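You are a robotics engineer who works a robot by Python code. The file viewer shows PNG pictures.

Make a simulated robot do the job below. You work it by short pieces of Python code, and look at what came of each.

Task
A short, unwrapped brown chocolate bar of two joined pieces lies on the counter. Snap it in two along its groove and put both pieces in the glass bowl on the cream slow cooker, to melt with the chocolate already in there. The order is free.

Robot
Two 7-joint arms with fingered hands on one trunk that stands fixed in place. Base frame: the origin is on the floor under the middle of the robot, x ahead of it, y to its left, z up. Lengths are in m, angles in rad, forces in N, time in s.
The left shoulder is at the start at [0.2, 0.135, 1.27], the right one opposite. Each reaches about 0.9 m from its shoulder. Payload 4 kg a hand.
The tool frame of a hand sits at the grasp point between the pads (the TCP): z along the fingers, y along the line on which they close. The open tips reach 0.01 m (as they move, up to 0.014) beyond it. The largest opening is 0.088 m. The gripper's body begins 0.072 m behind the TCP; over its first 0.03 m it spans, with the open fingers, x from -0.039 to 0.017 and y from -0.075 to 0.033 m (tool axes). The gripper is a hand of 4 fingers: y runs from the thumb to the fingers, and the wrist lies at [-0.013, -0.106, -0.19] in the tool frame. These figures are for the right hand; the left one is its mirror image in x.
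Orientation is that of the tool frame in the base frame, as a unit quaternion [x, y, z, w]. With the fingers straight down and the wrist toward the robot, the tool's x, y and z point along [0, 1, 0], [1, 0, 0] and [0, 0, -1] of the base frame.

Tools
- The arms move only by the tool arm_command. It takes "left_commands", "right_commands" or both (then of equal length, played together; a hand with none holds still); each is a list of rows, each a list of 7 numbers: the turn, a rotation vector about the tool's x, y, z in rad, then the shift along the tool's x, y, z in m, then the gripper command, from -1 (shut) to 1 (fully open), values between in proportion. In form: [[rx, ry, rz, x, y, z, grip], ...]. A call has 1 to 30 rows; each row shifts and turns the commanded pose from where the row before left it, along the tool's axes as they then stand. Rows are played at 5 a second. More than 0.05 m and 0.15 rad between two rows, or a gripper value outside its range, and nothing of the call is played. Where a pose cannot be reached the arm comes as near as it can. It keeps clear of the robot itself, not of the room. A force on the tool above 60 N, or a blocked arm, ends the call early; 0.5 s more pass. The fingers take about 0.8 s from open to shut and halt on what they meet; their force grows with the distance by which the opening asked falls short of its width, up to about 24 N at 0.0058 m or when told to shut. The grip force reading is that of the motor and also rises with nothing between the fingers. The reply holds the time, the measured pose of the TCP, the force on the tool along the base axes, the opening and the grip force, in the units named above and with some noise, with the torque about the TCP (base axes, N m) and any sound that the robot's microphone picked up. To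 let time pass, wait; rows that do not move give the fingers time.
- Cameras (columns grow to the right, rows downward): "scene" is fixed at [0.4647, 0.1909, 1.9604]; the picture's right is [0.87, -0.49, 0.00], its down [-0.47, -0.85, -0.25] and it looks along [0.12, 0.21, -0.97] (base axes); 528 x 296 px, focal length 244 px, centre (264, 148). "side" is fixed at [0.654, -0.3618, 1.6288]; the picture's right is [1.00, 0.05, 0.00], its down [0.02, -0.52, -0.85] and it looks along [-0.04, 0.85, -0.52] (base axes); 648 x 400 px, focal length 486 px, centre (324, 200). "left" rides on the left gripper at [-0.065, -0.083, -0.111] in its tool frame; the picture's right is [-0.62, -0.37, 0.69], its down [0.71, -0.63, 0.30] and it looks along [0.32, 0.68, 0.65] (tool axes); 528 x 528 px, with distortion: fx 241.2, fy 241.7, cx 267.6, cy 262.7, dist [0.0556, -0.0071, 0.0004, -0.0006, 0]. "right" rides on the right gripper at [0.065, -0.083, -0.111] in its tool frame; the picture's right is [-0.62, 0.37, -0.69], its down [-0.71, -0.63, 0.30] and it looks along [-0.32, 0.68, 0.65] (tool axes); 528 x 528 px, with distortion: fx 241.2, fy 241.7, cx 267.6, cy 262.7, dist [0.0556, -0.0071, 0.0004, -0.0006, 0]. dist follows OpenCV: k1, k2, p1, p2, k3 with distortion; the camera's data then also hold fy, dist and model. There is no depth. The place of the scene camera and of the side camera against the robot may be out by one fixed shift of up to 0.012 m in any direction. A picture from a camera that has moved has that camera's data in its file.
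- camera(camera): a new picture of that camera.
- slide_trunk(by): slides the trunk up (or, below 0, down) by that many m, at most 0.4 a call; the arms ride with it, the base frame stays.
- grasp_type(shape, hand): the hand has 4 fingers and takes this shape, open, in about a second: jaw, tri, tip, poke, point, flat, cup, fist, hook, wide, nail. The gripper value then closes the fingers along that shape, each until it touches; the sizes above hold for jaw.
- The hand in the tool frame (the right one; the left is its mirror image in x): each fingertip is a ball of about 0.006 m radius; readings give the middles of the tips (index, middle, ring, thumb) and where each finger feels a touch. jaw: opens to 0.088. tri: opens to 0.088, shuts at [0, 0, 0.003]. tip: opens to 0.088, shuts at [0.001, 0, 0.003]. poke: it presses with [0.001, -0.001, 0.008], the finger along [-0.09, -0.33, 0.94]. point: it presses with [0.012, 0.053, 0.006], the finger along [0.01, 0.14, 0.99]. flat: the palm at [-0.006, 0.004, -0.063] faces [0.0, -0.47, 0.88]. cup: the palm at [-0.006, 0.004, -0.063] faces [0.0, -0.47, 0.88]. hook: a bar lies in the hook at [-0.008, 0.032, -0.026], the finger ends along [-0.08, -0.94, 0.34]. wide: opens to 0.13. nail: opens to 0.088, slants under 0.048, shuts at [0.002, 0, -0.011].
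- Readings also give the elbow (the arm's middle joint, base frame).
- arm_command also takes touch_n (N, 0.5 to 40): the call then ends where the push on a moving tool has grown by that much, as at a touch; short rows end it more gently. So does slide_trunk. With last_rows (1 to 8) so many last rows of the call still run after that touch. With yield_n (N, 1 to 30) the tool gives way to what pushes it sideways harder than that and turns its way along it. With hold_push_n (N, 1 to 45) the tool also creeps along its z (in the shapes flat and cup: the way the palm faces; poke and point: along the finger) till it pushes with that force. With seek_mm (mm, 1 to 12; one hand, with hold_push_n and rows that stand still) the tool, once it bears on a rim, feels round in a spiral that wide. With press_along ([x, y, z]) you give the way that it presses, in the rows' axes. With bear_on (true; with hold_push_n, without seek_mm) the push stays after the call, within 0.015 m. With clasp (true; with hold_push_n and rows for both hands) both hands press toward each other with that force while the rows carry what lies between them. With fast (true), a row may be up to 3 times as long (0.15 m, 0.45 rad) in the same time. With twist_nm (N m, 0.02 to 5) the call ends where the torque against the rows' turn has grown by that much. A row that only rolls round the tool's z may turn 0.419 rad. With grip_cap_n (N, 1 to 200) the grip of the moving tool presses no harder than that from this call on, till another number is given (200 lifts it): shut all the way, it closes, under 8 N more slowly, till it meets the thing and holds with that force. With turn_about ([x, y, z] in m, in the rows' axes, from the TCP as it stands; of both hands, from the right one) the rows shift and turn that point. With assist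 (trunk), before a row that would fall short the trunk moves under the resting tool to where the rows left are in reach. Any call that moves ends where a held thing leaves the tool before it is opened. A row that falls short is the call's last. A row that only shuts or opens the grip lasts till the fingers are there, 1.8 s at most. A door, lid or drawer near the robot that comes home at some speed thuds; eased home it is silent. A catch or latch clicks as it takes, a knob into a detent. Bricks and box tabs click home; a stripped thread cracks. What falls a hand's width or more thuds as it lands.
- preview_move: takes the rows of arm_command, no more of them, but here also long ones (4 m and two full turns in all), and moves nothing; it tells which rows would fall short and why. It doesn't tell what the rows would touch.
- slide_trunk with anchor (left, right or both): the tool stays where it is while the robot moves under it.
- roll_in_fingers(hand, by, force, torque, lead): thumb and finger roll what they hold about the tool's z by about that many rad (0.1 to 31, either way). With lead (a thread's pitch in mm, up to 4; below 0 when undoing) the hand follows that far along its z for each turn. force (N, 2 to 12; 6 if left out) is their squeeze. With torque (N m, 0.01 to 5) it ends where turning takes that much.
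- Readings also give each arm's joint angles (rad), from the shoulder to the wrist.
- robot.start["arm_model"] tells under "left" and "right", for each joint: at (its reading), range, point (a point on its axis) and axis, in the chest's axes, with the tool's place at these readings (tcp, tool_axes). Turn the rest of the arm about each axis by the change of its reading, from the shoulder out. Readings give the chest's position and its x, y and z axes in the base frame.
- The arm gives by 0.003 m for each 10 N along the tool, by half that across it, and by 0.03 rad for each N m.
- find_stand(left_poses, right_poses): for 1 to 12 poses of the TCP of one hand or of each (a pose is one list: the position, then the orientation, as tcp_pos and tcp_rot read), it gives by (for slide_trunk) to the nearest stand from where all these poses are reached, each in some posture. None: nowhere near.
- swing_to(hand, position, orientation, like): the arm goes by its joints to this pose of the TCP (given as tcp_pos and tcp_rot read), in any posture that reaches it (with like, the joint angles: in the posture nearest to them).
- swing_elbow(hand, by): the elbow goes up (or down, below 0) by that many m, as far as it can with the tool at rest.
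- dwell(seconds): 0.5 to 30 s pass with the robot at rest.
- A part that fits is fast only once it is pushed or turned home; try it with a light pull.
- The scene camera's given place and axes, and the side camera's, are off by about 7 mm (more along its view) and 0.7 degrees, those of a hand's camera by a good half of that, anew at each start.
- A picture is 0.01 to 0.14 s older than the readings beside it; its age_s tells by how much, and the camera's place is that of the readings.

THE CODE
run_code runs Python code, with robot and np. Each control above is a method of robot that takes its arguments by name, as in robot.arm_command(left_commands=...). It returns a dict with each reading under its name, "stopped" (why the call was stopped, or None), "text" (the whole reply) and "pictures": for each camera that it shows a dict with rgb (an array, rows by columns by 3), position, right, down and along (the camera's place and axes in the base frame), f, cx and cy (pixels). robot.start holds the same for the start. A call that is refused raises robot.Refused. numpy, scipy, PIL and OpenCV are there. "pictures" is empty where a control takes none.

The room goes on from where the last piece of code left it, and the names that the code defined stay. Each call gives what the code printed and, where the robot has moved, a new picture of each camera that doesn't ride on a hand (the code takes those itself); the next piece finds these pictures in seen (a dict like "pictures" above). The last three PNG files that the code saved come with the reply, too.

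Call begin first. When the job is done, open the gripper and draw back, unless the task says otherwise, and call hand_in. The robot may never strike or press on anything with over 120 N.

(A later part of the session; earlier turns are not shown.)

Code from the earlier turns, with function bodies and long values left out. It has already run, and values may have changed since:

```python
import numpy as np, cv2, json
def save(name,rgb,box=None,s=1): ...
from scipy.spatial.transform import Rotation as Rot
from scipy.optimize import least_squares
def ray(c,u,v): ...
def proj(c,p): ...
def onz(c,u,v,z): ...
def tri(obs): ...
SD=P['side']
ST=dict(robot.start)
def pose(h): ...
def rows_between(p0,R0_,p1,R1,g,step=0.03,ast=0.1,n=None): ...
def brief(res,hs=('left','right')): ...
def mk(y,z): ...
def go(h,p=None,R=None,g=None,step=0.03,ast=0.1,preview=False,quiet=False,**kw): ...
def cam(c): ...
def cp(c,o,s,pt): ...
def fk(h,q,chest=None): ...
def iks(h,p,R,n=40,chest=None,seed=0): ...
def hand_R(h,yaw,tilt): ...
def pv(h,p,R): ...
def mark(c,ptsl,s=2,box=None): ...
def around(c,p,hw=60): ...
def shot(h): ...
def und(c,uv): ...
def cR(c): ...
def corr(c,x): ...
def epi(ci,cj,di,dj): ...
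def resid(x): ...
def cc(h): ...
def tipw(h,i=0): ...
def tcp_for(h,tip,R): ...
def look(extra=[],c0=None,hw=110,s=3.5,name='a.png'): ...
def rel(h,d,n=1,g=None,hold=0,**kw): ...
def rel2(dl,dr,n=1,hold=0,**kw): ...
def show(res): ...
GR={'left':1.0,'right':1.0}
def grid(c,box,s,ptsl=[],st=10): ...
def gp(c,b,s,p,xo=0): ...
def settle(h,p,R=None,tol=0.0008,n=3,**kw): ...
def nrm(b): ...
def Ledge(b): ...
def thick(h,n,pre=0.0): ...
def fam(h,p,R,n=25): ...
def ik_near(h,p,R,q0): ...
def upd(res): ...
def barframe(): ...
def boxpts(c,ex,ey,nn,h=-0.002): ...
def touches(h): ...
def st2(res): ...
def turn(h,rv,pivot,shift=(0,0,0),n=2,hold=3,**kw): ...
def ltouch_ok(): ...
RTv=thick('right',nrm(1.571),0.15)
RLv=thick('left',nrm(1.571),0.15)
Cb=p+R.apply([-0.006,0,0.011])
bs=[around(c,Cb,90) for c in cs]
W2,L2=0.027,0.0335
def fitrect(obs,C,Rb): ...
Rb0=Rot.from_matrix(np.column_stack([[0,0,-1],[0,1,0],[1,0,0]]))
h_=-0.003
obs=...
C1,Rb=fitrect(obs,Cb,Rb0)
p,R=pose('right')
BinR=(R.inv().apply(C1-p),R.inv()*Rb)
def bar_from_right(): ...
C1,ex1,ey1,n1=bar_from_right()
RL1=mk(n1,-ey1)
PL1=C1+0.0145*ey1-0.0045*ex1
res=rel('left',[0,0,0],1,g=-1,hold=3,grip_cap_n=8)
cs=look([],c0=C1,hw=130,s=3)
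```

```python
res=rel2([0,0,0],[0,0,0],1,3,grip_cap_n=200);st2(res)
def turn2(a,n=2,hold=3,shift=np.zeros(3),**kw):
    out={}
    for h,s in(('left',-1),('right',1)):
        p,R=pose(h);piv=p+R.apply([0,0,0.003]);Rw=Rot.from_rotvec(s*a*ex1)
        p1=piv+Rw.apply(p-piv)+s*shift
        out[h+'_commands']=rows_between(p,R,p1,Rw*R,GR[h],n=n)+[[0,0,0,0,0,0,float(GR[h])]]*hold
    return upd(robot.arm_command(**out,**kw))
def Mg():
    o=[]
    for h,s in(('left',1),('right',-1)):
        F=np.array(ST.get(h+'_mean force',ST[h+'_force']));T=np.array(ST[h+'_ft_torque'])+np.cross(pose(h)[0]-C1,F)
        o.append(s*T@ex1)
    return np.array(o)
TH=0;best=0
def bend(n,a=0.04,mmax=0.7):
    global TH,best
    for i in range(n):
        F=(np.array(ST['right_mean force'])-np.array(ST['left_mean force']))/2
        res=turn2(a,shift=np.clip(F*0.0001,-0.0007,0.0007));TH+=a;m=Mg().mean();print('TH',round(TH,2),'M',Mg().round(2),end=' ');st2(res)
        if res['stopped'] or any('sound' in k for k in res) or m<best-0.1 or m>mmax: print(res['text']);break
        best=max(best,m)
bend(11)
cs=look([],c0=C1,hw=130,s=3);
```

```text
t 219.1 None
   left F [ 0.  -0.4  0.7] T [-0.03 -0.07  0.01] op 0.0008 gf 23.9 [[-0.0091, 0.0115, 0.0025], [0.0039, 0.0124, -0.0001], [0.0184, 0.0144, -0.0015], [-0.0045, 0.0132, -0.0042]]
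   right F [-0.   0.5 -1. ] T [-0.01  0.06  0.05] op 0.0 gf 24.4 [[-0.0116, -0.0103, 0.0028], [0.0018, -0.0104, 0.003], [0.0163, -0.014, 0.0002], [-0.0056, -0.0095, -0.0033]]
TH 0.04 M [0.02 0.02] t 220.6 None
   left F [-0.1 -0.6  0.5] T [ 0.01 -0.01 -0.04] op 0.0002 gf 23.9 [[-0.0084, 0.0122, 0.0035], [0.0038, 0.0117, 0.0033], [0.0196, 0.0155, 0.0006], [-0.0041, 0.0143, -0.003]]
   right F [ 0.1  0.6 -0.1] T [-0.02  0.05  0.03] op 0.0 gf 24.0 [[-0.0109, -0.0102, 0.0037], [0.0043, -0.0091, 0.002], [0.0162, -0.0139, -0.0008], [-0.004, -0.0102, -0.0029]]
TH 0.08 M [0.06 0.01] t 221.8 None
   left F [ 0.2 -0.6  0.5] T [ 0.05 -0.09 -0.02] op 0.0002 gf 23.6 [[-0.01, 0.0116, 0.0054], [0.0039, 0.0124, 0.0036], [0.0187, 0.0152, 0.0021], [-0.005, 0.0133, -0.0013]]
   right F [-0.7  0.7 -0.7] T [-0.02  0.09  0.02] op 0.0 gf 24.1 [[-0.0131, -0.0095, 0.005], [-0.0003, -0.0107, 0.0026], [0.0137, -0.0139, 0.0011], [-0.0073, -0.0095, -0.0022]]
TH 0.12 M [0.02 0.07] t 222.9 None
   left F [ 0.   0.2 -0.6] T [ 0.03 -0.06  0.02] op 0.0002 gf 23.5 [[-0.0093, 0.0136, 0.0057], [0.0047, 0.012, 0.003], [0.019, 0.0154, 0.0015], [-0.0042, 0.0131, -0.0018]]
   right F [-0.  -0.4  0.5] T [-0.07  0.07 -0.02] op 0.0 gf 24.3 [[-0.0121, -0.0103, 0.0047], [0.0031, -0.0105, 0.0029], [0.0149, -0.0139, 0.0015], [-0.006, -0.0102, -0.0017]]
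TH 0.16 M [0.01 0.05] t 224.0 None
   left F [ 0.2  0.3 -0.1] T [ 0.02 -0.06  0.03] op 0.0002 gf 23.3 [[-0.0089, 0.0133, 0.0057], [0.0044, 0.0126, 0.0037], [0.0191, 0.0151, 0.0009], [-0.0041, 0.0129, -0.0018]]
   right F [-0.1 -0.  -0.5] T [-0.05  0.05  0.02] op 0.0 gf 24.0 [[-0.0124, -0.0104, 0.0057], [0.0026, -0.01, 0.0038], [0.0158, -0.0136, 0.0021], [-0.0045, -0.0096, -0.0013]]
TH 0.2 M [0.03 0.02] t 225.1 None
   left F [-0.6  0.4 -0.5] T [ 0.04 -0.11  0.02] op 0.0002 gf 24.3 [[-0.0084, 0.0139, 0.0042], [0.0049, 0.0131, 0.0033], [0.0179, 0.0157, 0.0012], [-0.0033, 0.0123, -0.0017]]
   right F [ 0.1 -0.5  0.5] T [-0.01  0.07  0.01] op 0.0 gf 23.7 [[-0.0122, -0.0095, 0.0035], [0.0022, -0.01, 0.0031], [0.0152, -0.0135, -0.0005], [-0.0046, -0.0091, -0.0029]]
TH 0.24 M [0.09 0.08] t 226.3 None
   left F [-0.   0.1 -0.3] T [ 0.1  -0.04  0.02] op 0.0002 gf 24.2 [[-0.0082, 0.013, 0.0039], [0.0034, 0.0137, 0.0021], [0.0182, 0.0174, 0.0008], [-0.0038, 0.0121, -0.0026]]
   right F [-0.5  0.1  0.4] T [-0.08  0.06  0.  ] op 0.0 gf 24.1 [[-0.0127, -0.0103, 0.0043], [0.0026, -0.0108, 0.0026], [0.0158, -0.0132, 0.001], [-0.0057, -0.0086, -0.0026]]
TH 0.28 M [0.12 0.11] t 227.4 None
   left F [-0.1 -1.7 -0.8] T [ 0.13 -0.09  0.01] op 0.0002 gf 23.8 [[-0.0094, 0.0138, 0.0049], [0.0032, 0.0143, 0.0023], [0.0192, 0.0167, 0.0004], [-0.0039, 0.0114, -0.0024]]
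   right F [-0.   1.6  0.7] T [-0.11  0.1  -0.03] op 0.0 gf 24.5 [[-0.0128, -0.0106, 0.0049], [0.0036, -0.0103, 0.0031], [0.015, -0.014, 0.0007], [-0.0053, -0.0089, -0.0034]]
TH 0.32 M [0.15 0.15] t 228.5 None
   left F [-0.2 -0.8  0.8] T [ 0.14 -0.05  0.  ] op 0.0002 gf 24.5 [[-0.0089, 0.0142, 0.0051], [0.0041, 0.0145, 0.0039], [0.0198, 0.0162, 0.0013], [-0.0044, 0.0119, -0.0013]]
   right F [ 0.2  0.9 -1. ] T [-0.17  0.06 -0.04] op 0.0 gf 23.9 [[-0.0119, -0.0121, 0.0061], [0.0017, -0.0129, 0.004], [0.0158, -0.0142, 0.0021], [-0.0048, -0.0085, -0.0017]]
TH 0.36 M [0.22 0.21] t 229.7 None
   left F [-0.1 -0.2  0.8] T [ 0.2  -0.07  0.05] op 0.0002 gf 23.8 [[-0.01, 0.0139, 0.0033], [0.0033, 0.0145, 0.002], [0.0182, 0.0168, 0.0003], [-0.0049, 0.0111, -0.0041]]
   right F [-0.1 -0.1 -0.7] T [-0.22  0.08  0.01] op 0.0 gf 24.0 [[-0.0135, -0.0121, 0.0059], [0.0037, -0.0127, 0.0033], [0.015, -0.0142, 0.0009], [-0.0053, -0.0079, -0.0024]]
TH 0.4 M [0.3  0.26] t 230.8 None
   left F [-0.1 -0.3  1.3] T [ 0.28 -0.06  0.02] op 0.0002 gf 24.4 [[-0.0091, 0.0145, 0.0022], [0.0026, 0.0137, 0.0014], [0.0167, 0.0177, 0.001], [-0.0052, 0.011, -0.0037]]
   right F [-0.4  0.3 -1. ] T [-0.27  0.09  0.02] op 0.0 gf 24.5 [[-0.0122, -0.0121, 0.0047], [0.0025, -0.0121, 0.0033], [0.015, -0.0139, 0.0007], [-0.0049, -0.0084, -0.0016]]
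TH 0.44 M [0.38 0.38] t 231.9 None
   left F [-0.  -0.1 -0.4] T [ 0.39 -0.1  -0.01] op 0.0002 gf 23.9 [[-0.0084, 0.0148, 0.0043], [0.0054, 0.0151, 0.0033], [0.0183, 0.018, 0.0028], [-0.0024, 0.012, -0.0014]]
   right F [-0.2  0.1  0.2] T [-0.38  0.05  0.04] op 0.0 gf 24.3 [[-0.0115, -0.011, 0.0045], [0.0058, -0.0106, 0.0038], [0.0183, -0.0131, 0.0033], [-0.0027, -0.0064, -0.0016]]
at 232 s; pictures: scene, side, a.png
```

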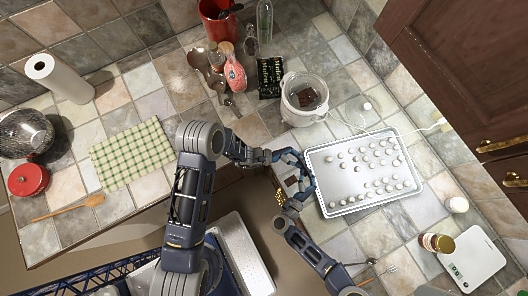

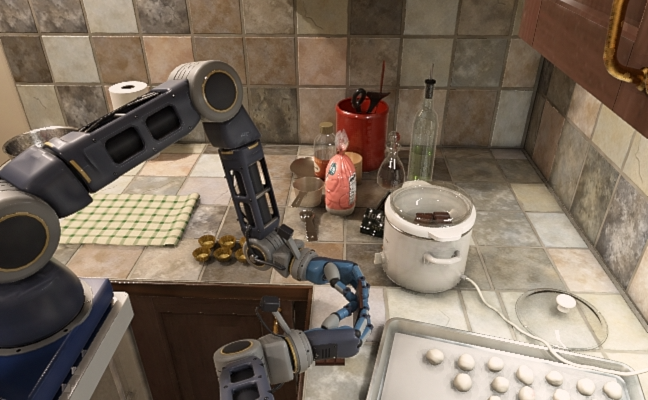

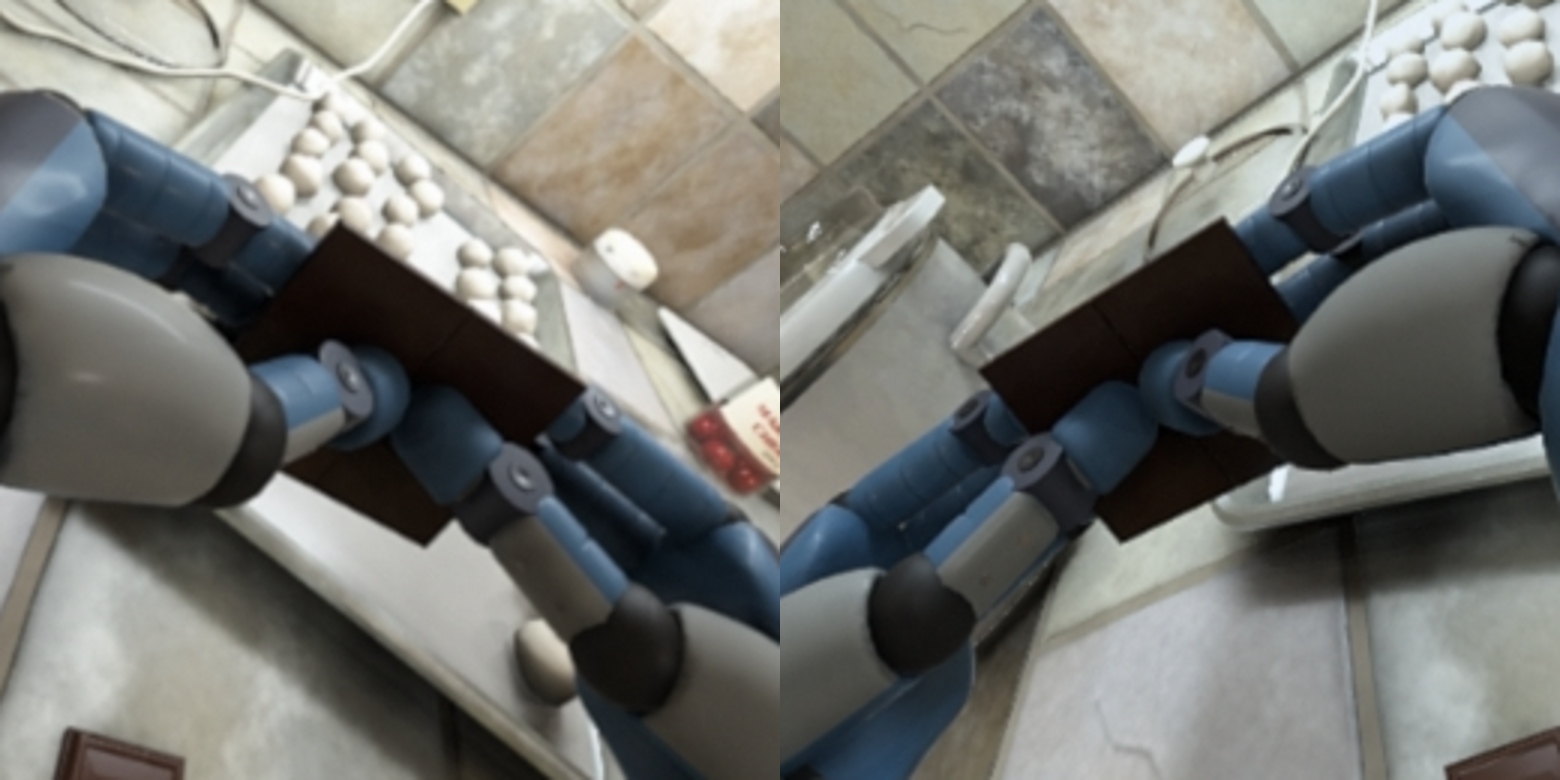

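```python
bend(8,a=0.03,mmax=0.9)
print(ST['left_joint angles'],ST['right_joint angles'],ST['left_fingertips'],ST['right_fingertips'])
cs=look([],c0=C1,hw=130,s=3);
```

```text
TH 0.47 M [0.47 0.43] t 233.1 None
   left F [-0.   0.7  0.5] T [ 0.46 -0.08  0.  ] op 0.0004 gf 24.0 [[-0.0113, 0.0341, 0.0036], [0.005, 0.0137, 0.002], [0.0182, 0.0171, 0.0023], [-0.0026, 0.0101, -0.0025]]
   right F [-0.6 -0.9 -0.5] T [-0.43  0.11  0.01] op 0.0 gf 23.5 [[-0.0113, -0.0114, 0.0048], [0.0046, -0.0117, 0.0047], [0.0185, -0.0131, 0.0022], [-0.0019, -0.0064, -0.0018]]
TH 0.5 M [0.57 0.54] t 234.6 None
   left F [-0.1  1.   0.4] T [ 0.56 -0.09  0.  ] op 0.0007 gf 24.3 [[-0.0104, 0.035, 0.0037], [0.0041, 0.0151, 0.0024], [0.0195, 0.0181, 0.0022], [-0.0034, 0.0106, -0.0038]]
   right F [ 0.  -1.1 -0.1] T [-0.54  0.08 -0.04] op 0.0 gf 24.5 [[-0.0136, -0.0319, 0.0047], [0.0033, -0.0104, 0.003], [0.0196, -0.0133, 0.0038], [-0.003, -0.0063, -0.0014]]
TH 0.53 M [0.63 0.59] t 235.7 None
   left F [-0.4  0.4 -0.3] T [ 0.63 -0.06 -0.03] op 0.0007 gf 23.4 [[-0.0105, 0.034, 0.004], [0.0058, 0.0168, 0.0032], [0.0193, 0.0188, 0.0026], [-0.0025, 0.0101, -0.0015]]
   right F [ 0.1 -1.4  0.7] T [-0.58  0.05  0.02] op 0.0 gf 23.6 [[-0.013, -0.0324, 0.0033], [0.0036, -0.0107, 0.0027], [0.0192, -0.0131, 0.0028], [-0.0023, -0.0054, -0.003]]
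TH 0.56 M [0.65 0.74] t 237.0 None
   left F [-0.3  1.4  0.3] T [ 0.65 -0.07 -0.06] op 0.0007 gf 24.0 [[-0.0102, 0.0342, 0.0033], [0.0051, 0.0161, 0.0019], [0.0198, 0.0184, 0.0021], [-0.0021, 0.0096, -0.0028]]
   right F [-0.  -1.7 -0.2] T [-0.74  0.11 -0.01] op 0.0003 gf 24.0 [[-0.0143, -0.0326, 0.0016], [0.0027, -0.0121, 0.0013], [0.0172, -0.015, 0.0011], [-0.0041, -0.0067, -0.0039]]
TH 0.59 M [0.84 0.78] t 238.1 None
   left F [-0.   2.   0.7] T [ 0.83 -0.09 -0.03] op 0.0009 gf 24.1 [[-0.0101, 0.0357, 0.0017], [0.005, 0.0182, 0.0023], [0.0195, 0.0197, 0.0018], [-0.0032, 0.011, -0.0033]]
   right F [-0.1 -2.  -0.2] T [-0.78  0.1   0.03] op 0.0004 gf 24.5 [[-0.014, -0.0321, 0.0027], [0.0025, -0.0124, 0.0018], [0.0168, -0.0151, 0.0015], [-0.0031, -0.0064, -0.0045]]
TH 0.62 M [0.83 0.86] t 239.4 None
   left F [0.  0.8 0.6] T [ 0.82 -0.09 -0.03] op 0.0018 gf 23.6 [[-0.0123, 0.0354, 0.0031], [0.004, 0.0167, 0.0002], [0.0189, 0.0183, 0.0004], [-0.0051, 0.0101, -0.0041]]
   right F [ 0.4 -1.  -0.8] T [-0.87  0.1   0.04] op 0.0013 gf 23.9 [[-0.0141, -0.0327, 0.0013], [0.0017, -0.0127, 0.0014], [0.0187, -0.0157, 0.0], [-0.0036, -0.0061, -0.0036]]
TH 0.65 M [0.99 0.94] t 241.2 None
   left F [-0.5  1.  -0.2] T [ 0.99 -0.06 -0.07] op 0.0018 gf 23.9 [[-0.0117, 0.0338, 0.0022], [0.0038, 0.0164, 0.0015], [0.02, 0.0187, 0.0002], [-0.0045, 0.0079, -0.0037]]
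   right F [-0. -1. -0.] T [-0.94  0.09  0.07] op 0.001 gf 23.7 [[-0.0158, -0.034, 0.0042], [0.001, -0.0134, 0.0023], [0.0172, -0.0163, 0.0001], [-0.0049, -0.0058, -0.003]]
time_s: 241.2
left_tcp_pos: [0.6755, 0.2732, 1.0399]
left_tcp_rot: [0.312, 0.66, -0.333, 0.596]
left_force: [-0.2, 1.4, 1.1]
left_mean force: [-0.17, 0.99, 0.53]
left_ft_torque: [-0.17, -0.04, -0.98]
left_opening: 0.0018
left_gripper_force: 23.9
left_shape: jaw
left_fingertips: [[-0.0043, 0.0094, 0.0036], [0.009, 0.0061, 0.0025], [0.0246, 0.0054, 0.0002], [-0.0003, -0.0076, 0.0019]]
left_touch: [[-0.0069, 0.0135, -0.0123], [0.0087, 0.0028, 0.0013], [0.0249, 0.0031, -0.0014], [0.0005, -0.0064, 0.0053]]
left_joint angles: [0.979, 1.232, 0.304, 2.028, 2.019, 1.258, -1.772]
left_elbow: [0.4038, 0.4215, 1.3563]
right_tcp_pos: [0.6763, 0.244, 1.0408]
right_tcp_rot: [0.644, 0.342, 0.605, -0.319]
right_force: [1.2, -1.5, 0.5]
right_mean force: [-0.04, -1.03, -0.01]
right_ft_torque: [0.16, 0.07, 0.93]
right_opening: 0.001
right_gripper_force: 23.7
right_shape: jaw
right_fingertips: [[0.0052, 0.0082, 0.0021], [-0.0085, 0.0044, 0.0026], [-0.0233, 0.0039, 0.0008], [-0.0004, -0.0085, 0.0029]]
right_touch: [[0.0073, 0.0167, -0.0145], [-0.0077, 0.0019, 0.0019], [-0.0239, 0.0002, -0.0013], [-0.0009, -0.0061, 0.005]]
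right_joint angles: [0.082, 1.754, 1.035, 1.897, -0.311, -1.597, 0.393]
right_elbow: [0.5516, -0.1352, 1.1842]
left joints allow a turn about the tool's z of: [2.793, -1.047]
right joints allow a turn about the tool's z of: [3.142, -4.887]
trunk travel left (down, up): [-0.724, 0.046]
chest position: [0.2012, 0.0004, 1.2703]
chest axes: [[1.0, 0.0, -0.0016], [0.0, 1.0, -0.0005], [0.0016, 0.0005, 1.0]]
[0.979, 1.232, 0.304, 2.028, 2.019, 1.258, -1.772] [0.082, 1.754, 1.035, 1.897, -0.311, -1.597, 0.393] [[-0.0043, 0.0094, 0.0036], [0.009, 0.0061, 0.0025], [0.0246, 0.0054, 0.0002], [-0.0003, -0.0076, 0.0019]] [[0.0052, 0.0082, 0.0021], [-0.0085, 0.0044, 0.0026], [-0.0233, 0.0039, 0.0008], [-0.0004, -0.0085, 0.0029]]
at 241 s; pictures: scene, side, a.png
```

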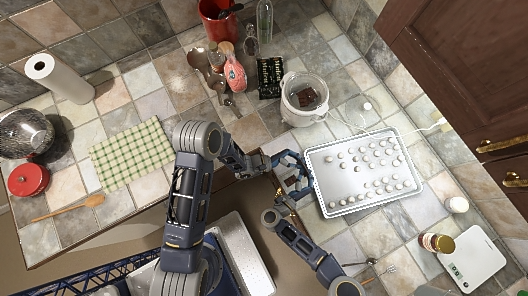

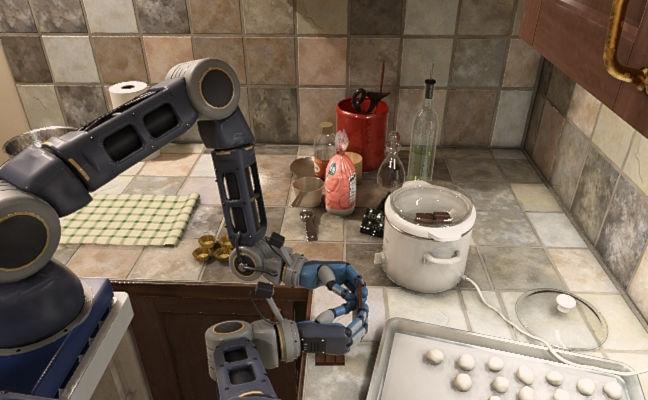

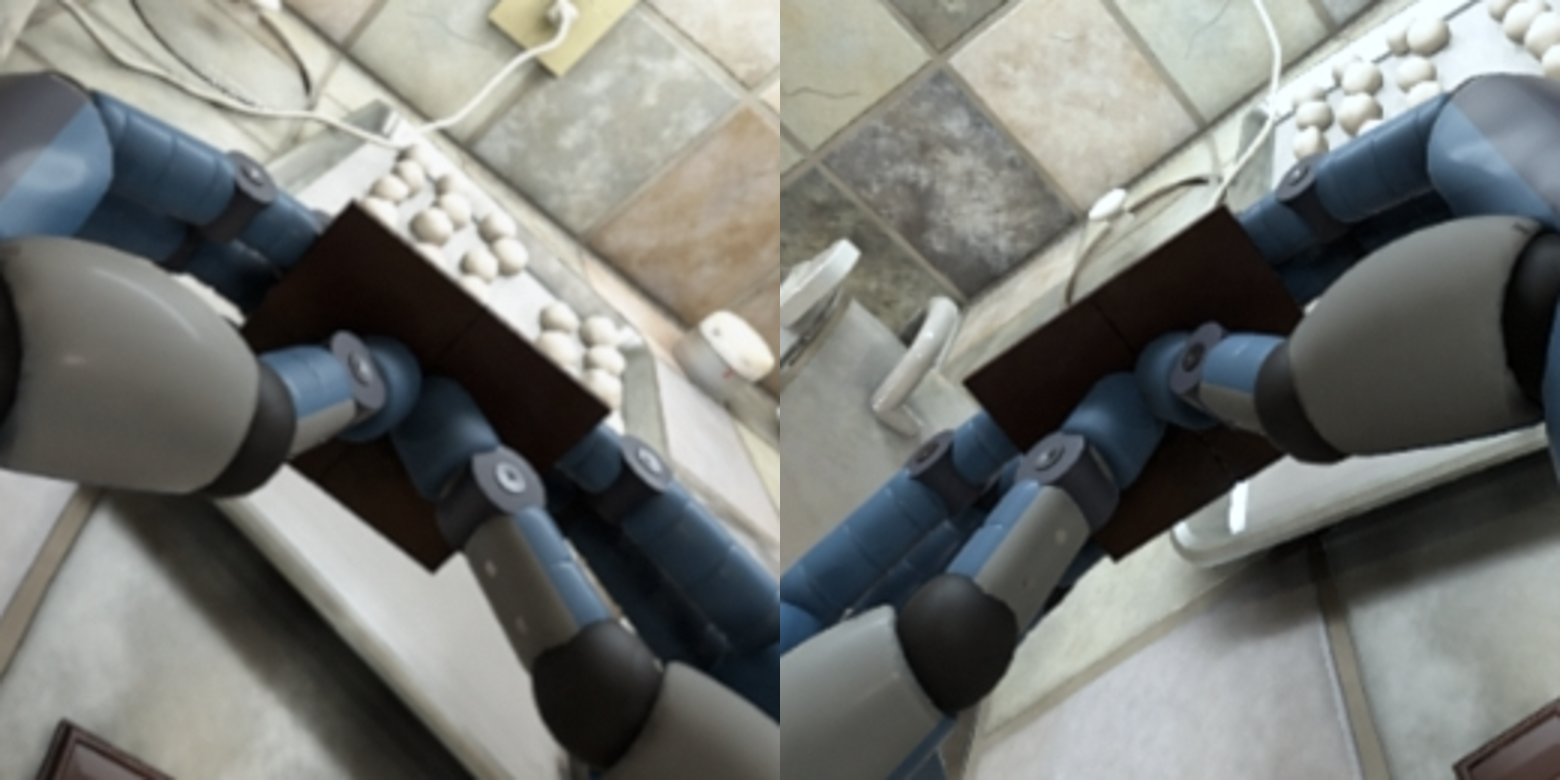

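```python
def bend(n,a=0.04,mmax=0.7):
    global TH,best
    for i in range(n):
        F=(np.array(ST['right_mean force'])-np.array(ST['left_mean force']))/2
        res=turn2(a,shift=np.clip(F*0.0001,-0.0007,0.0007));TH+=a;m=Mg().mean();print('TH',round(TH,2),'M',Mg().round(2),end=' ');st2(res)
        if res['stopped'] or any('sound' in k for k in res) or m<best-0.15: print(res['text']);break
        best=max(best,m)
        if m>mmax: break
bend(10,a=0.025,mmax=1.5)
print(ST['left_joint angles'],ST['right_joint angles'],ST['left_fingertips'],ST['right_fingertips'])
cs=look([],c0=C1,hw=130,s=3);
```

```text
TH 0.68 M [1.06 1.07] t 242.3 None
   left F [ 0.3  2.7 -1.4] T [ 1.08 -0.1  -0.09] op 0.0018 gf 24.2 [[-0.0115, 0.0341, 0.0021], [0.0036, 0.0176, 0.0019], [0.021, 0.0188, 0.0], [-0.0029, 0.008, -0.0035]]
   right F [-0.4 -3.   1.2] T [-1.05  0.12  0.14] op 0.001 gf 24.2 [[-0.0141, -0.0346, 0.0026], [0.0022, -0.0154, 0.0028], [0.0182, -0.0184, 0.0004], [-0.0046, -0.0064, -0.004]]
TH 0.7 M [1.16 1.16] t 243.4 None
   left F [0.2 2.5 0.8] T [ 1.14 -0.09 -0.14] op 0.0018 gf 24.3 [[-0.0112, 0.0354, 0.0018], [0.0028, 0.0182, 0.0004], [0.0214, 0.0207, -0.0004], [-0.0029, 0.0074, -0.0048]]
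   right F [-0.3 -2.3 -0.8] T [-1.17  0.11  0.15] op 0.001 gf 23.7 [[-0.0128, -0.0338, 0.0024], [0.0026, -0.015, 0.0018], [0.0194, -0.018, 0.0006], [-0.0026, -0.0045, -0.004]]
TH 0.73 M [1.2  1.21] t 244.7 None
   left F [-1.4  2.1 -0.8] T [ 1.21 -0.11 -0.23] op 0.0013 gf 24.1 [[-0.0111, 0.0349, 0.0018], [0.0033, 0.0194, 0.0013], [0.0206, 0.0208, -0.0008], [-0.0025, 0.0076, -0.0054]]
   right F [-0.1 -2.1  0.7] T [-1.2   0.11  0.15] op 0.0006 gf 24.3 [[-0.0156, -0.0323, 0.003], [0.0026, -0.0144, 0.0032], [0.0162, -0.017, 0.0017], [-0.0038, -0.0058, -0.0022]]
TH 0.75 M [1.27 1.3 ] t 245.8 None
   left F [-0.7  3.   1.1] T [ 1.25 -0.12 -0.24] op 0.0013 gf 24.1 [[-0.0092, 0.0332, 0.0016], [0.0051, 0.0179, 0.0003], [0.0213, 0.0198, -0.0011], [-0.0017, 0.0049, -0.005]]
   right F [ 0.  -2.3 -1.4] T [-1.31  0.14  0.2 ] op 0.0005 gf 23.8 [[-0.0149, -0.0332, 0.0039], [0.0028, -0.0154, 0.0029], [0.0161, -0.0188, 0.0028], [-0.003, -0.0036, -0.0027]]
TH 0.78 M [1.33 1.33] t 246.9 None
   left F [-0.7  2.9  0.8] T [ 1.31 -0.19 -0.17] op 0.0011 gf 24.1 [[-0.0088, 0.0345, 0.0026], [0.0061, 0.0196, 0.0017], [0.022, 0.0196, -0.0003], [-0.0015, 0.0064, -0.0045]]
   right F [ 0.1 -2.4 -1.1] T [-1.34  0.19  0.18] op 0.0004 gf 24.3 [[-0.0151, -0.0319, 0.0044], [0.0036, -0.0159, 0.0034], [0.0164, -0.0182, 0.0021], [-0.0037, -0.0031, -0.0038]]
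TH 0.8 M [1.29 1.29] t 248.2 None
   left F [-0.2  3.7  1. ] T [ 1.26 -0.03 -0.2 ] op 0.0006 gf 23.7 [[-0.0094, 0.0332, 0.0038], [0.0071, 0.019, 0.0021], [0.0208, 0.0238, 0.0028], [-0.0001, 0.0053, -0.0037]]
   right F [-0.5 -3.1 -0.4] T [-1.28  0.08  0.2 ] op 0.0005 gf 23.9 [[-0.0152, -0.0329, 0.0013], [0.0021, -0.0158, 0.0009], [0.0155, -0.0186, -0.001], [-0.004, -0.0041, -0.0051]]
TH 0.83 M [1.35 1.31] t 249.3 None
   left F [-0.2  3.6  1.7] T [ 1.31 -0.1  -0.25] op 0.0001 gf 24.3 [[-0.0098, 0.0343, 0.0036], [0.0056, 0.02, 0.0044], [0.0186, 0.0303, 0.0029], [-0.0013, 0.0058, -0.0022]]
   right F [-0.1 -3.6 -1.9] T [-1.33  0.14  0.24] op 0.0005 gf 23.7 [[-0.013, -0.0339, 0.0017], [0.0043, -0.0164, 0.0012], [0.0179, -0.0189, -0.0001], [-0.0022, -0.0032, -0.0039]]
TH 0.85 M [1.46 1.46] t 250.5 None
   left F [-0.5  3.9  0.2] T [ 1.45 -0.11 -0.28] op 0.0001 gf 23.7 [[-0.0079, 0.034, 0.0043], [0.0075, 0.0215, 0.0034], [0.0205, 0.0302, 0.0033], [0.0003, 0.0044, -0.0028]]
   right F [ 0.  -3.7 -0.4] T [-1.46  0.17  0.26] op 0.0005 gf 23.9 [[-0.0141, -0.0336, 0.0015], [0.0039, -0.0153, 0.0012], [0.0159, -0.0194, 0.0006], [-0.0023, -0.0028, -0.0038]]
TH 0.88 M [1.56 1.58] t 251.6 None
   left F [-0.5  2.7 -1.5] T [ 1.58 -0.14 -0.29] op 0.0002 gf 24.2 [[-0.0093, 0.0339, 0.004], [0.006, 0.0223, 0.0026], [0.0188, 0.0316, 0.0032], [-0.0003, 0.0038, -0.0031]]
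   right F [-0.5 -3.2  1.7] T [-1.55  0.11  0.27] op 0.0005 gf 24.0 [[-0.0144, -0.0333, 0.0011], [0.0028, -0.0167, 0.002], [0.0152, -0.0211, 0.0002], [-0.0022, -0.0031, -0.0033]]
[0.979, 1.251, 0.347, 2.145, 2.281, 1.361, -1.965] [-0.009, 1.812, 1.112, 1.838, -0.222, -1.81, 0.337] [[-0.0058, 0.0127, 0.0038], [0.0109, 0.0083, 0.0032], [0.0221, 0.0091, 0.0018], [0.0014, -0.0097, 0.0028]] [[0.005, 0.012, 0.004], [-0.0095, 0.0057, 0.004], [-0.0238, 0.0071, 0.0006], [-0.0011, -0.0092, 0.003]]
at 252 s; pictures: scene, side, a.png
```

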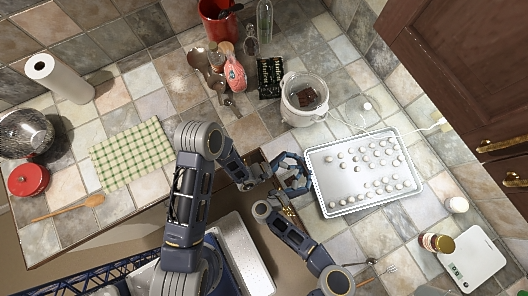

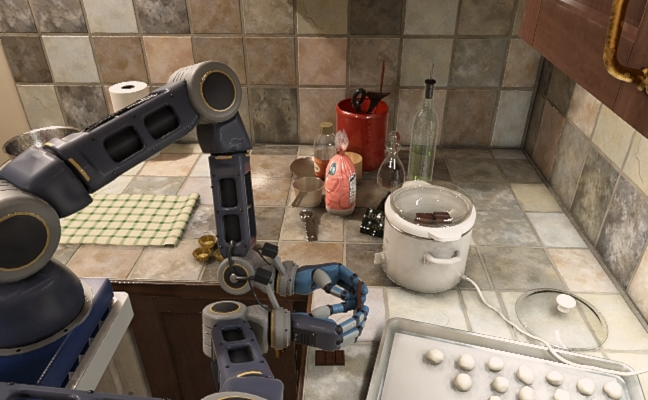

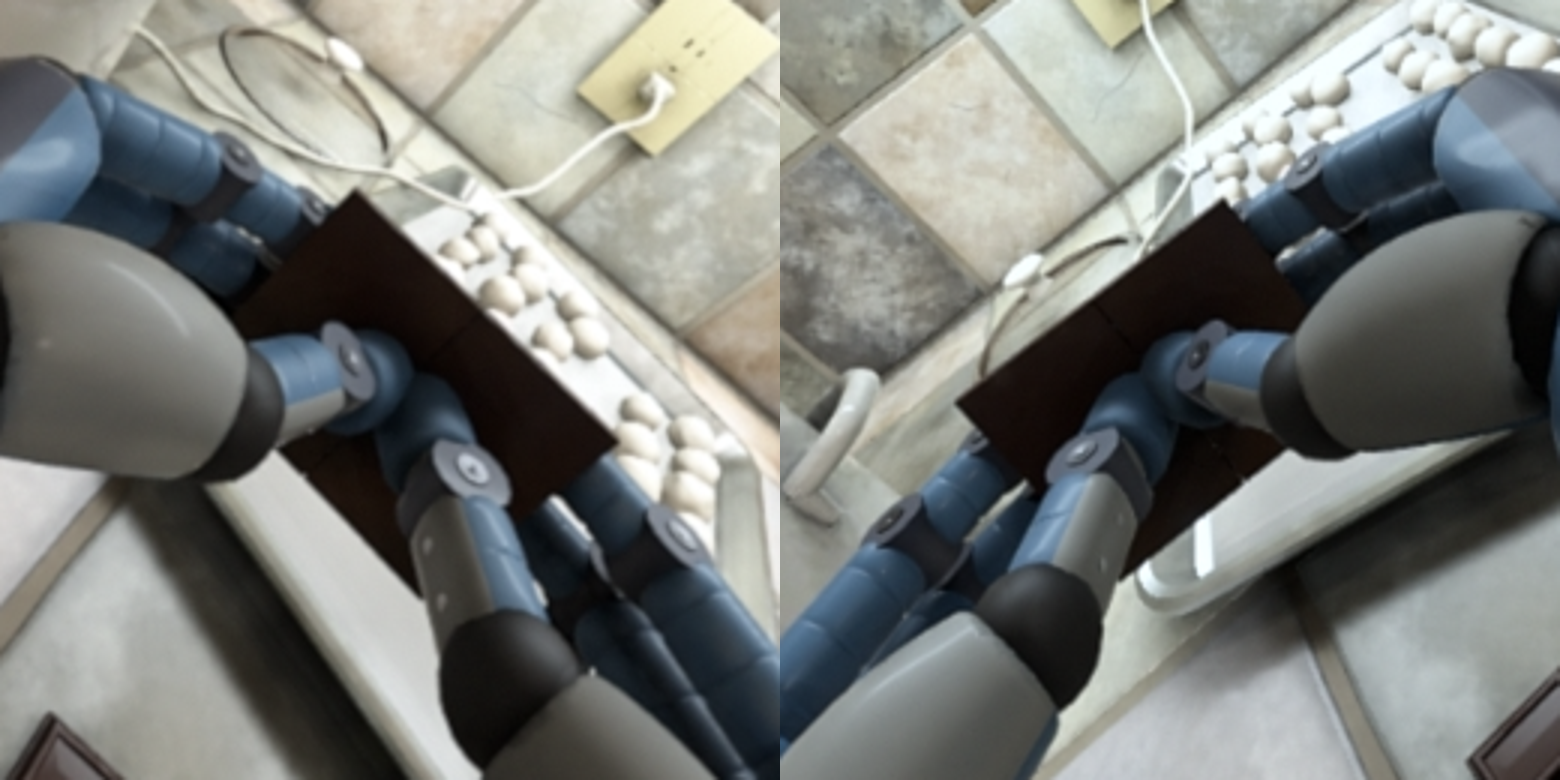

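```python
from scipy.ndimage import map_coordinates
def rectify(c,C,ex,ey,n,h=-0.003,sc=10000,hw=0.045):
    g=np.arange(-hw,hw,1/sc);U,V=np.meshgrid(g,g)
    Pw=C+h*n+U[...,None]*ey+V[...,None]*ex
    q=Pw.reshape(-1,3)-c['position'];x=q@c['right']/(q@c['along']);y=q@c['down']/(q@c['along'])
    k1,k2,p1,p2,k3=c['dist'];r2=x*x+y*y;s=1+k1*r2+k2*r2*r2
    u=c['cx']+c['f']*(x*s+2*p1*x*y+p2*(r2+2*x*x));v=c['cy']+c['fy']*(y*s+p1*(r2+2*y*y)+2*p2*x*y)
    return cv2.remap(np.ascontiguousarray(c['rgb']).astype(np.uint8),u.reshape(U.shape).astype(np.float32),v.reshape(U.shape).astype(np.float32),cv2.INTER_CUBIC)
ims=[rectify(c,C1,ex1,ey1,n1) for c in cs]
gam=lambda im:(255*(im/255.)**0.55).astype(np.uint8)
save('a.png',np.hstack([gam(i) for i in ims]))
for im in ims:
    g=im.astype(float).mean(2);pts_=[]
    for col in range(150,760,5):
        prof=g[100:300,col-2:col+3].mean(1);dark=np.median(prof[-60:]);i=len(prof)-60
        while i>0 and prof[i]<dark+35:i-=1
        pts_.append((col,100+i+(prof[i]-dark-35)/(prof[i]-prof[i+1]+1e-6)))
    pts_=np.array(pts_)
    print([np.polyfit(*pts_[m].T,1).round(4) for m in(pts_[:,0]<430,pts_[:,0]>470)])
s_=cam('side');t_=cam('scene')
save('b.png',s_['rgb'],(190,220,390,390),5)
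save('c.png',t_['rgb'],(215,130,335,240),8)
```

```text
[array([ -0.0111, 185.6605]), array([ -0.0043, 181.0346])]
[array([ -0.0051, 170.8316]), array([ -0.0115, 172.4937])]
at 252 s; pictures: a.png, b.png, c.png
```

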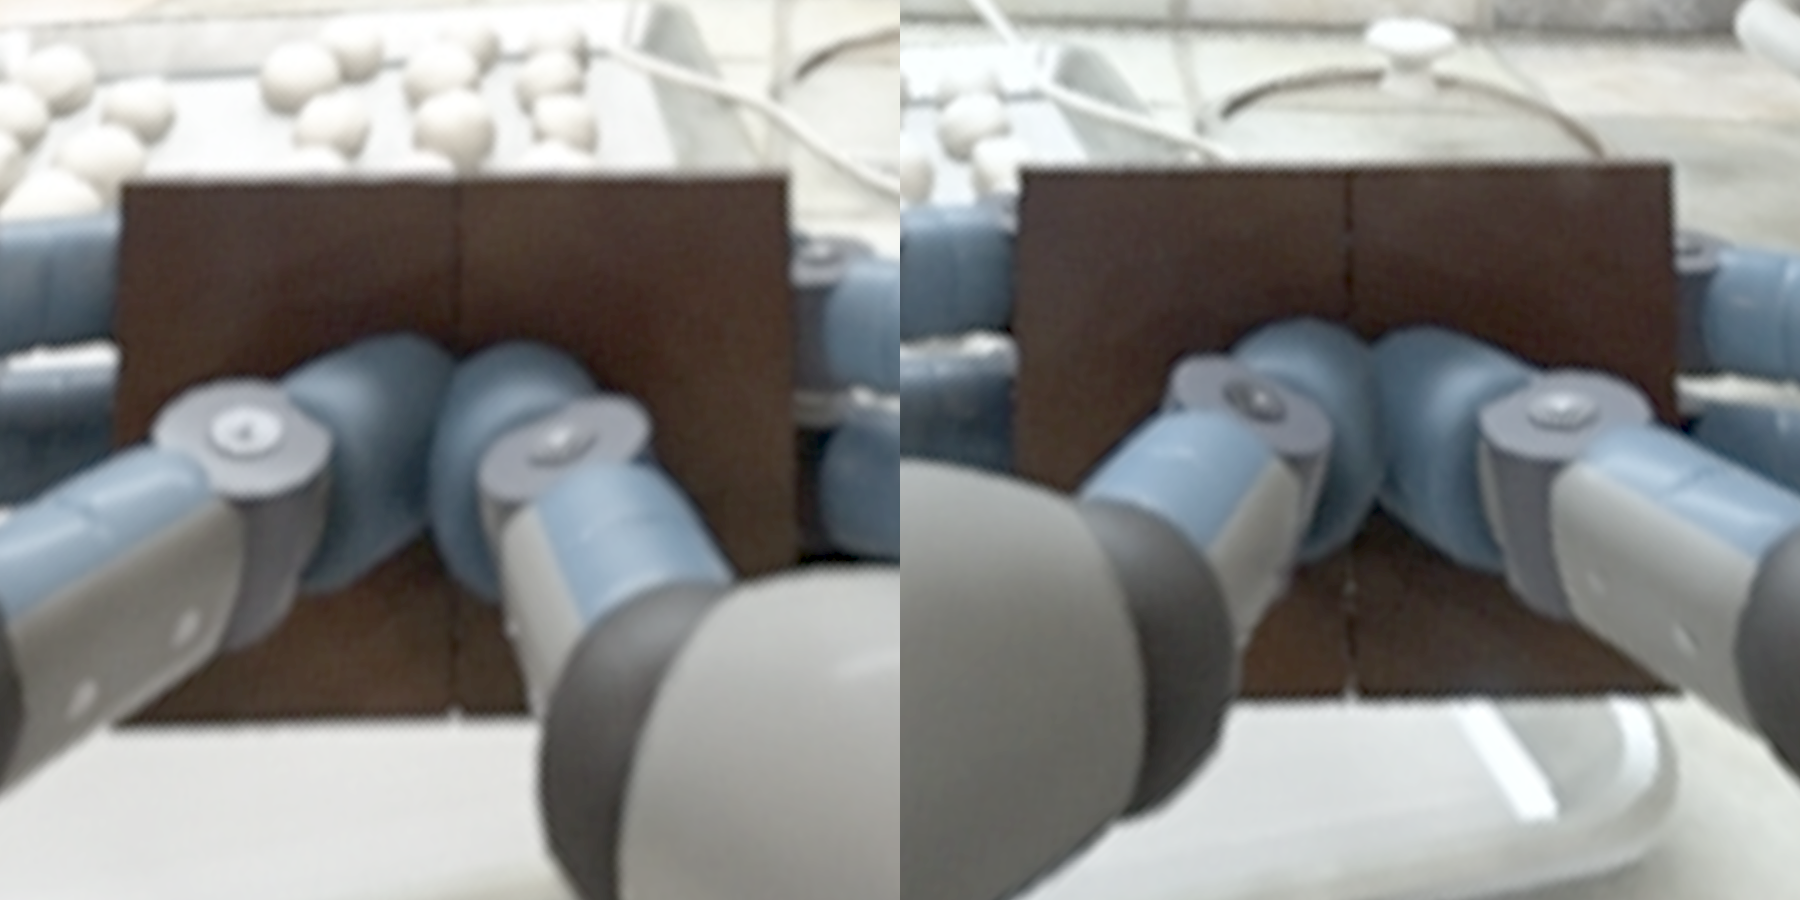

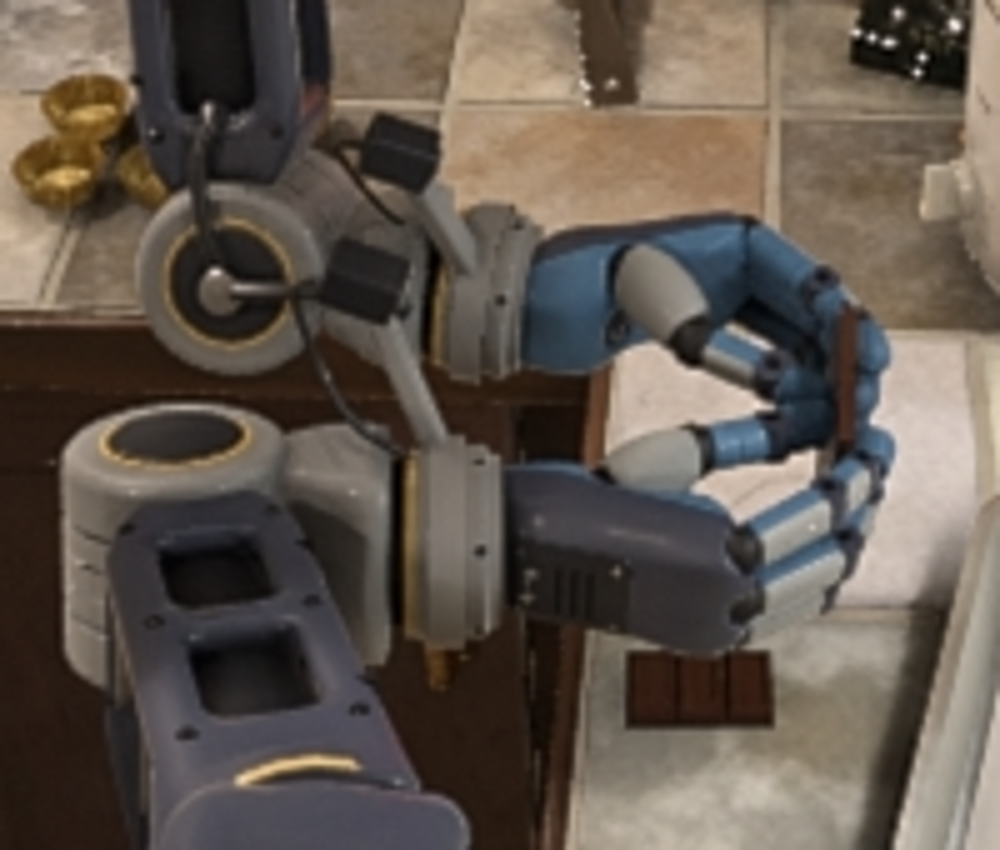

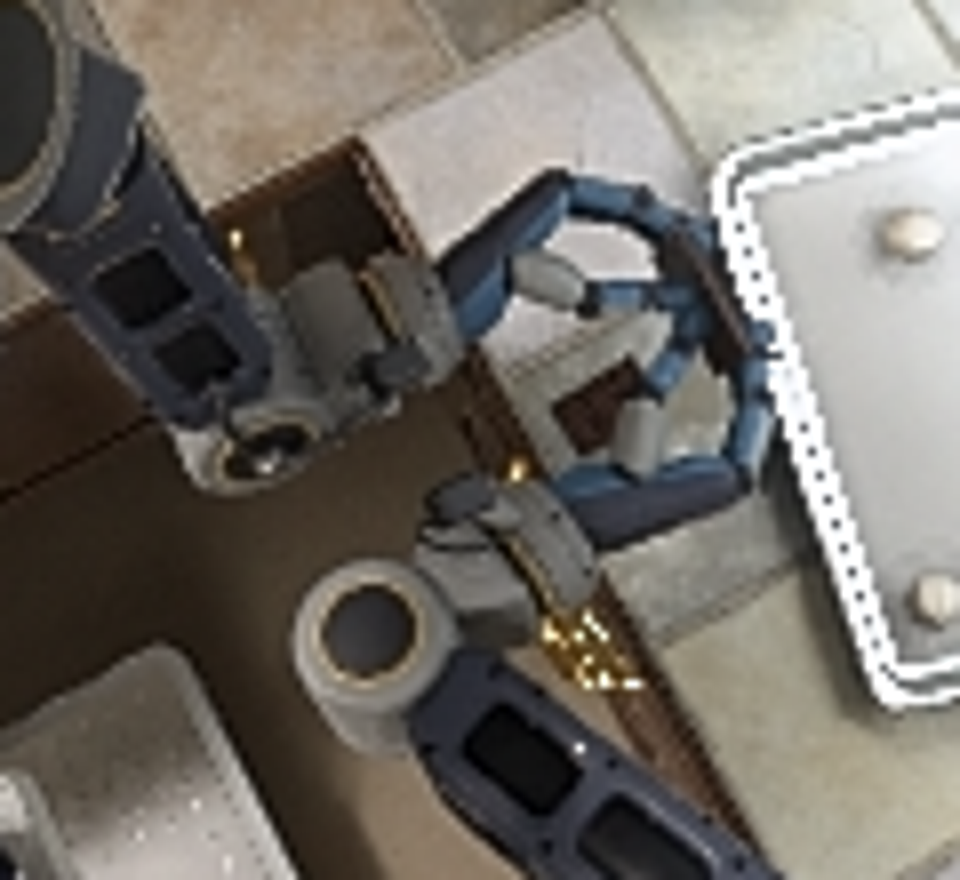

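```python
bend(9,a=0.022,mmax=2.1)
print(ST['left_joint angles'],ST['right_joint angles'],ST['left_fingertips'],ST['right_fingertips'])
cs=[cc('left'),cc('right')]
save('a.png',np.hstack([gam(rectify(c,C1,ex1,ey1,n1)) for c in cs]))
save('c.png',cam('scene')['rgb'],(215,130,335,240),8)
```

```text
TH 0.9 M [1.73 1.71] t 252.7 None
   left F [0.6 3.5 0.6] T [ 1.71 -0.12 -0.29] op 0.001 gf 23.4 [[-0.0095, 0.0344, 0.0037], [0.0067, 0.0228, 0.0033], [0.0197, 0.0323, 0.0026], [-0.0003, 0.0056, -0.0034]]
   right F [-0.4 -3.9 -0.4] T [-1.7   0.12  0.26] op 0.0005 gf 23.9 [[-0.0145, -0.032, 0.0022], [0.003, -0.017, 0.0014], [0.0167, -0.0231, 0.0012], [-0.0014, -0.0015, -0.0034]]
TH 0.92 M [1.71 1.71] t 253.9 None
   left F [-0.4  3.1  0.4] T [ 1.69 -0.09 -0.33] op 0.0009 gf 23.2 [[-0.0089, 0.0345, 0.0011], [0.0075, 0.0232, 0.0015], [0.0201, 0.0324, 0.0001], [0.0, 0.005, -0.0049]]
   right F [-0.  -3.3 -0.2] T [-1.7   0.15  0.3 ] op 0.0 gf 23.3 [[-0.0127, -0.0333, 0.0031], [0.0036, -0.0184, 0.0027], [0.0178, -0.0266, 0.0011], [-0.0011, -0.0028, -0.0027]]
TH 0.94 M [1.72 1.71] t 255.0 None
   left F [ 0.6  3.9 -1.5] T [ 1.74 -0.13 -0.32] op 0.001 gf 24.1 [[-0.0081, 0.035, 0.0019], [0.0069, 0.0244, 0.0015], [0.0208, 0.0328, -0.0005], [0.0011, 0.0048, -0.0024]]
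   right F [ 0.3 -3.7  1.6] T [-1.68  0.15  0.33] op 0.0 gf 24.2 [[-0.0133, -0.03, 0.0045], [0.0038, -0.0189, 0.0021], [0.016, -0.0287, 0.0015], [-0.001, -0.0001, -0.0029]]
TH 0.96 M [1.88 1.92] t 256.1 None
   left F [ 0.2  4.4 -1.8] T [ 1.9  -0.11 -0.37] op 0.001 gf 23.8 [[-0.0086, 0.0351, 0.0035], [0.0075, 0.0233, 0.0013], [0.0197, 0.0319, 0.0001], [0.0019, 0.0046, -0.0031]]
   right F [-0.6 -4.7  2. ] T [-1.88  0.1   0.34] op 0.0 gf 24.0 [[-0.0136, -0.0312, 0.0036], [0.0044, -0.0198, 0.0031], [0.0169, -0.0305, 0.0012], [-0.0005, -0.0005, -0.0028]]
TH 0.99 M [1.29 1.35] t 257.2 stopped in row 4 (left hand): the arm was blocked (hand on the other arm); the commanded pose is now the measured one
   left F [ 0.4  4.3 -1.7] T [ 1.3  -0.13 -0.21] op 0.001 gf 24.2 [[-0.0082, 0.0342, 0.0007], [0.0074, 0.0222, 0.0004], [0.02, 0.0314, -0.0015], [-0.0002, 0.0044, -0.0057]]
   right F [-0.7 -4.5  0.1] T [-1.33  0.12  0.2 ] op 0.0 gf 23.8 [[-0.0129, -0.0331, 0.0043], [0.0034, -0.0199, 0.0015], [0.0174, -0.0304, -0.0001], [-0.0001, -0.0023, -0.0035]]
time_s: 257.2
left_tcp_pos: [0.6723, 0.2757, 1.0382]
left_tcp_rot: [0.231, 0.697, -0.25, 0.631]
left_force: [-0.2, 3.9, 0.5]
left_mean force: [-1.69, 4.27, -0.11]
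left_ft_torque: [-0.34, -0.1, -1.28]
left_opening: 0.001
left_gripper_force: 24.2
left_shape: jaw
left_fingertips: [[-0.0053, 0.0127, 0.0052], [0.0111, 0.0076, 0.0045], [0.023, 0.0095, 0.0014], [0.0006, -0.0103, 0.0028]]
left_touch: [[-0.0056, 0.0155, -0.006], [0.0102, 0.0063, 0.0013], [0.0227, 0.0122, -0.0062], [0.0029, -0.0114, 0.0081]]
left_joint angles: [0.976, 1.258, 0.354, 2.168, 2.334, 1.393, -1.995]
left_elbow: [0.41, 0.4202, 1.3472]
right_tcp_pos: [0.6743, 0.2404, 1.0401]
right_tcp_rot: [0.688, 0.258, 0.635, -0.237]
right_force: [-0.6, -3.2, -0.3]
right_mean force: [0.12, -4.56, 0.56]
right_ft_torque: [0.33, 0.09, 1.31]
right_opening: 0.0
right_gripper_force: 23.8
right_shape: jaw
right_fingertips: [[0.0046, 0.0128, 0.0045], [-0.0102, 0.0074, 0.0038], [-0.0233, 0.0072, 0.0012], [-0.0012, -0.0116, 0.0041]]
right_touch: [[0.0057, 0.0174, -0.0054], [-0.0095, 0.0043, 0.0015], [-0.0241, 0.01, -0.0063], [-0.0045, -0.0119, 0.0091]]
right_joint angles: [-0.03, 1.824, 1.133, 1.82, -0.199, -1.861, 0.33]
right_elbow: [0.5428, -0.0917, 1.1654]
left joints allow a turn about the tool's z of: [1.396, -3.316]
right joints allow a turn about the tool's z of: [3.142, -0.524]
trunk travel left (down, up): [-0.725, 0.045]
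chest position: [0.2012, 0.0005, 1.2703]
chest axes: [[1.0, 0.0, -0.0016], [0.0, 1.0, -0.0006], [0.0016, 0.0006, 1.0]]
stops so far: 1
stopped in row 4 (left hand): the arm was blocked (hand on the other arm); the commanded pose is now the measured one
[0.976, 1.258, 0.354, 2.168, 2.334, 1.393, -1.995] [-0.03, 1.824, 1.133, 1.82, -0.199, -1.861, 0.33] [[-0.0053, 0.0127, 0.0052], [0.0111, 0.0076, 0.0045], [0.023, 0.0095, 0.0014], [0.0006, -0.0103, 0.0028]] [[0.0046, 0.0128, 0.0045], [-0.0102, 0.0074, 0.0038], [-0.0233, 0.0072, 0.0012], [-0.0012, -0.0116, 0.0041]]
at 257 s; pictures: scene, side, a.png, c.png
```

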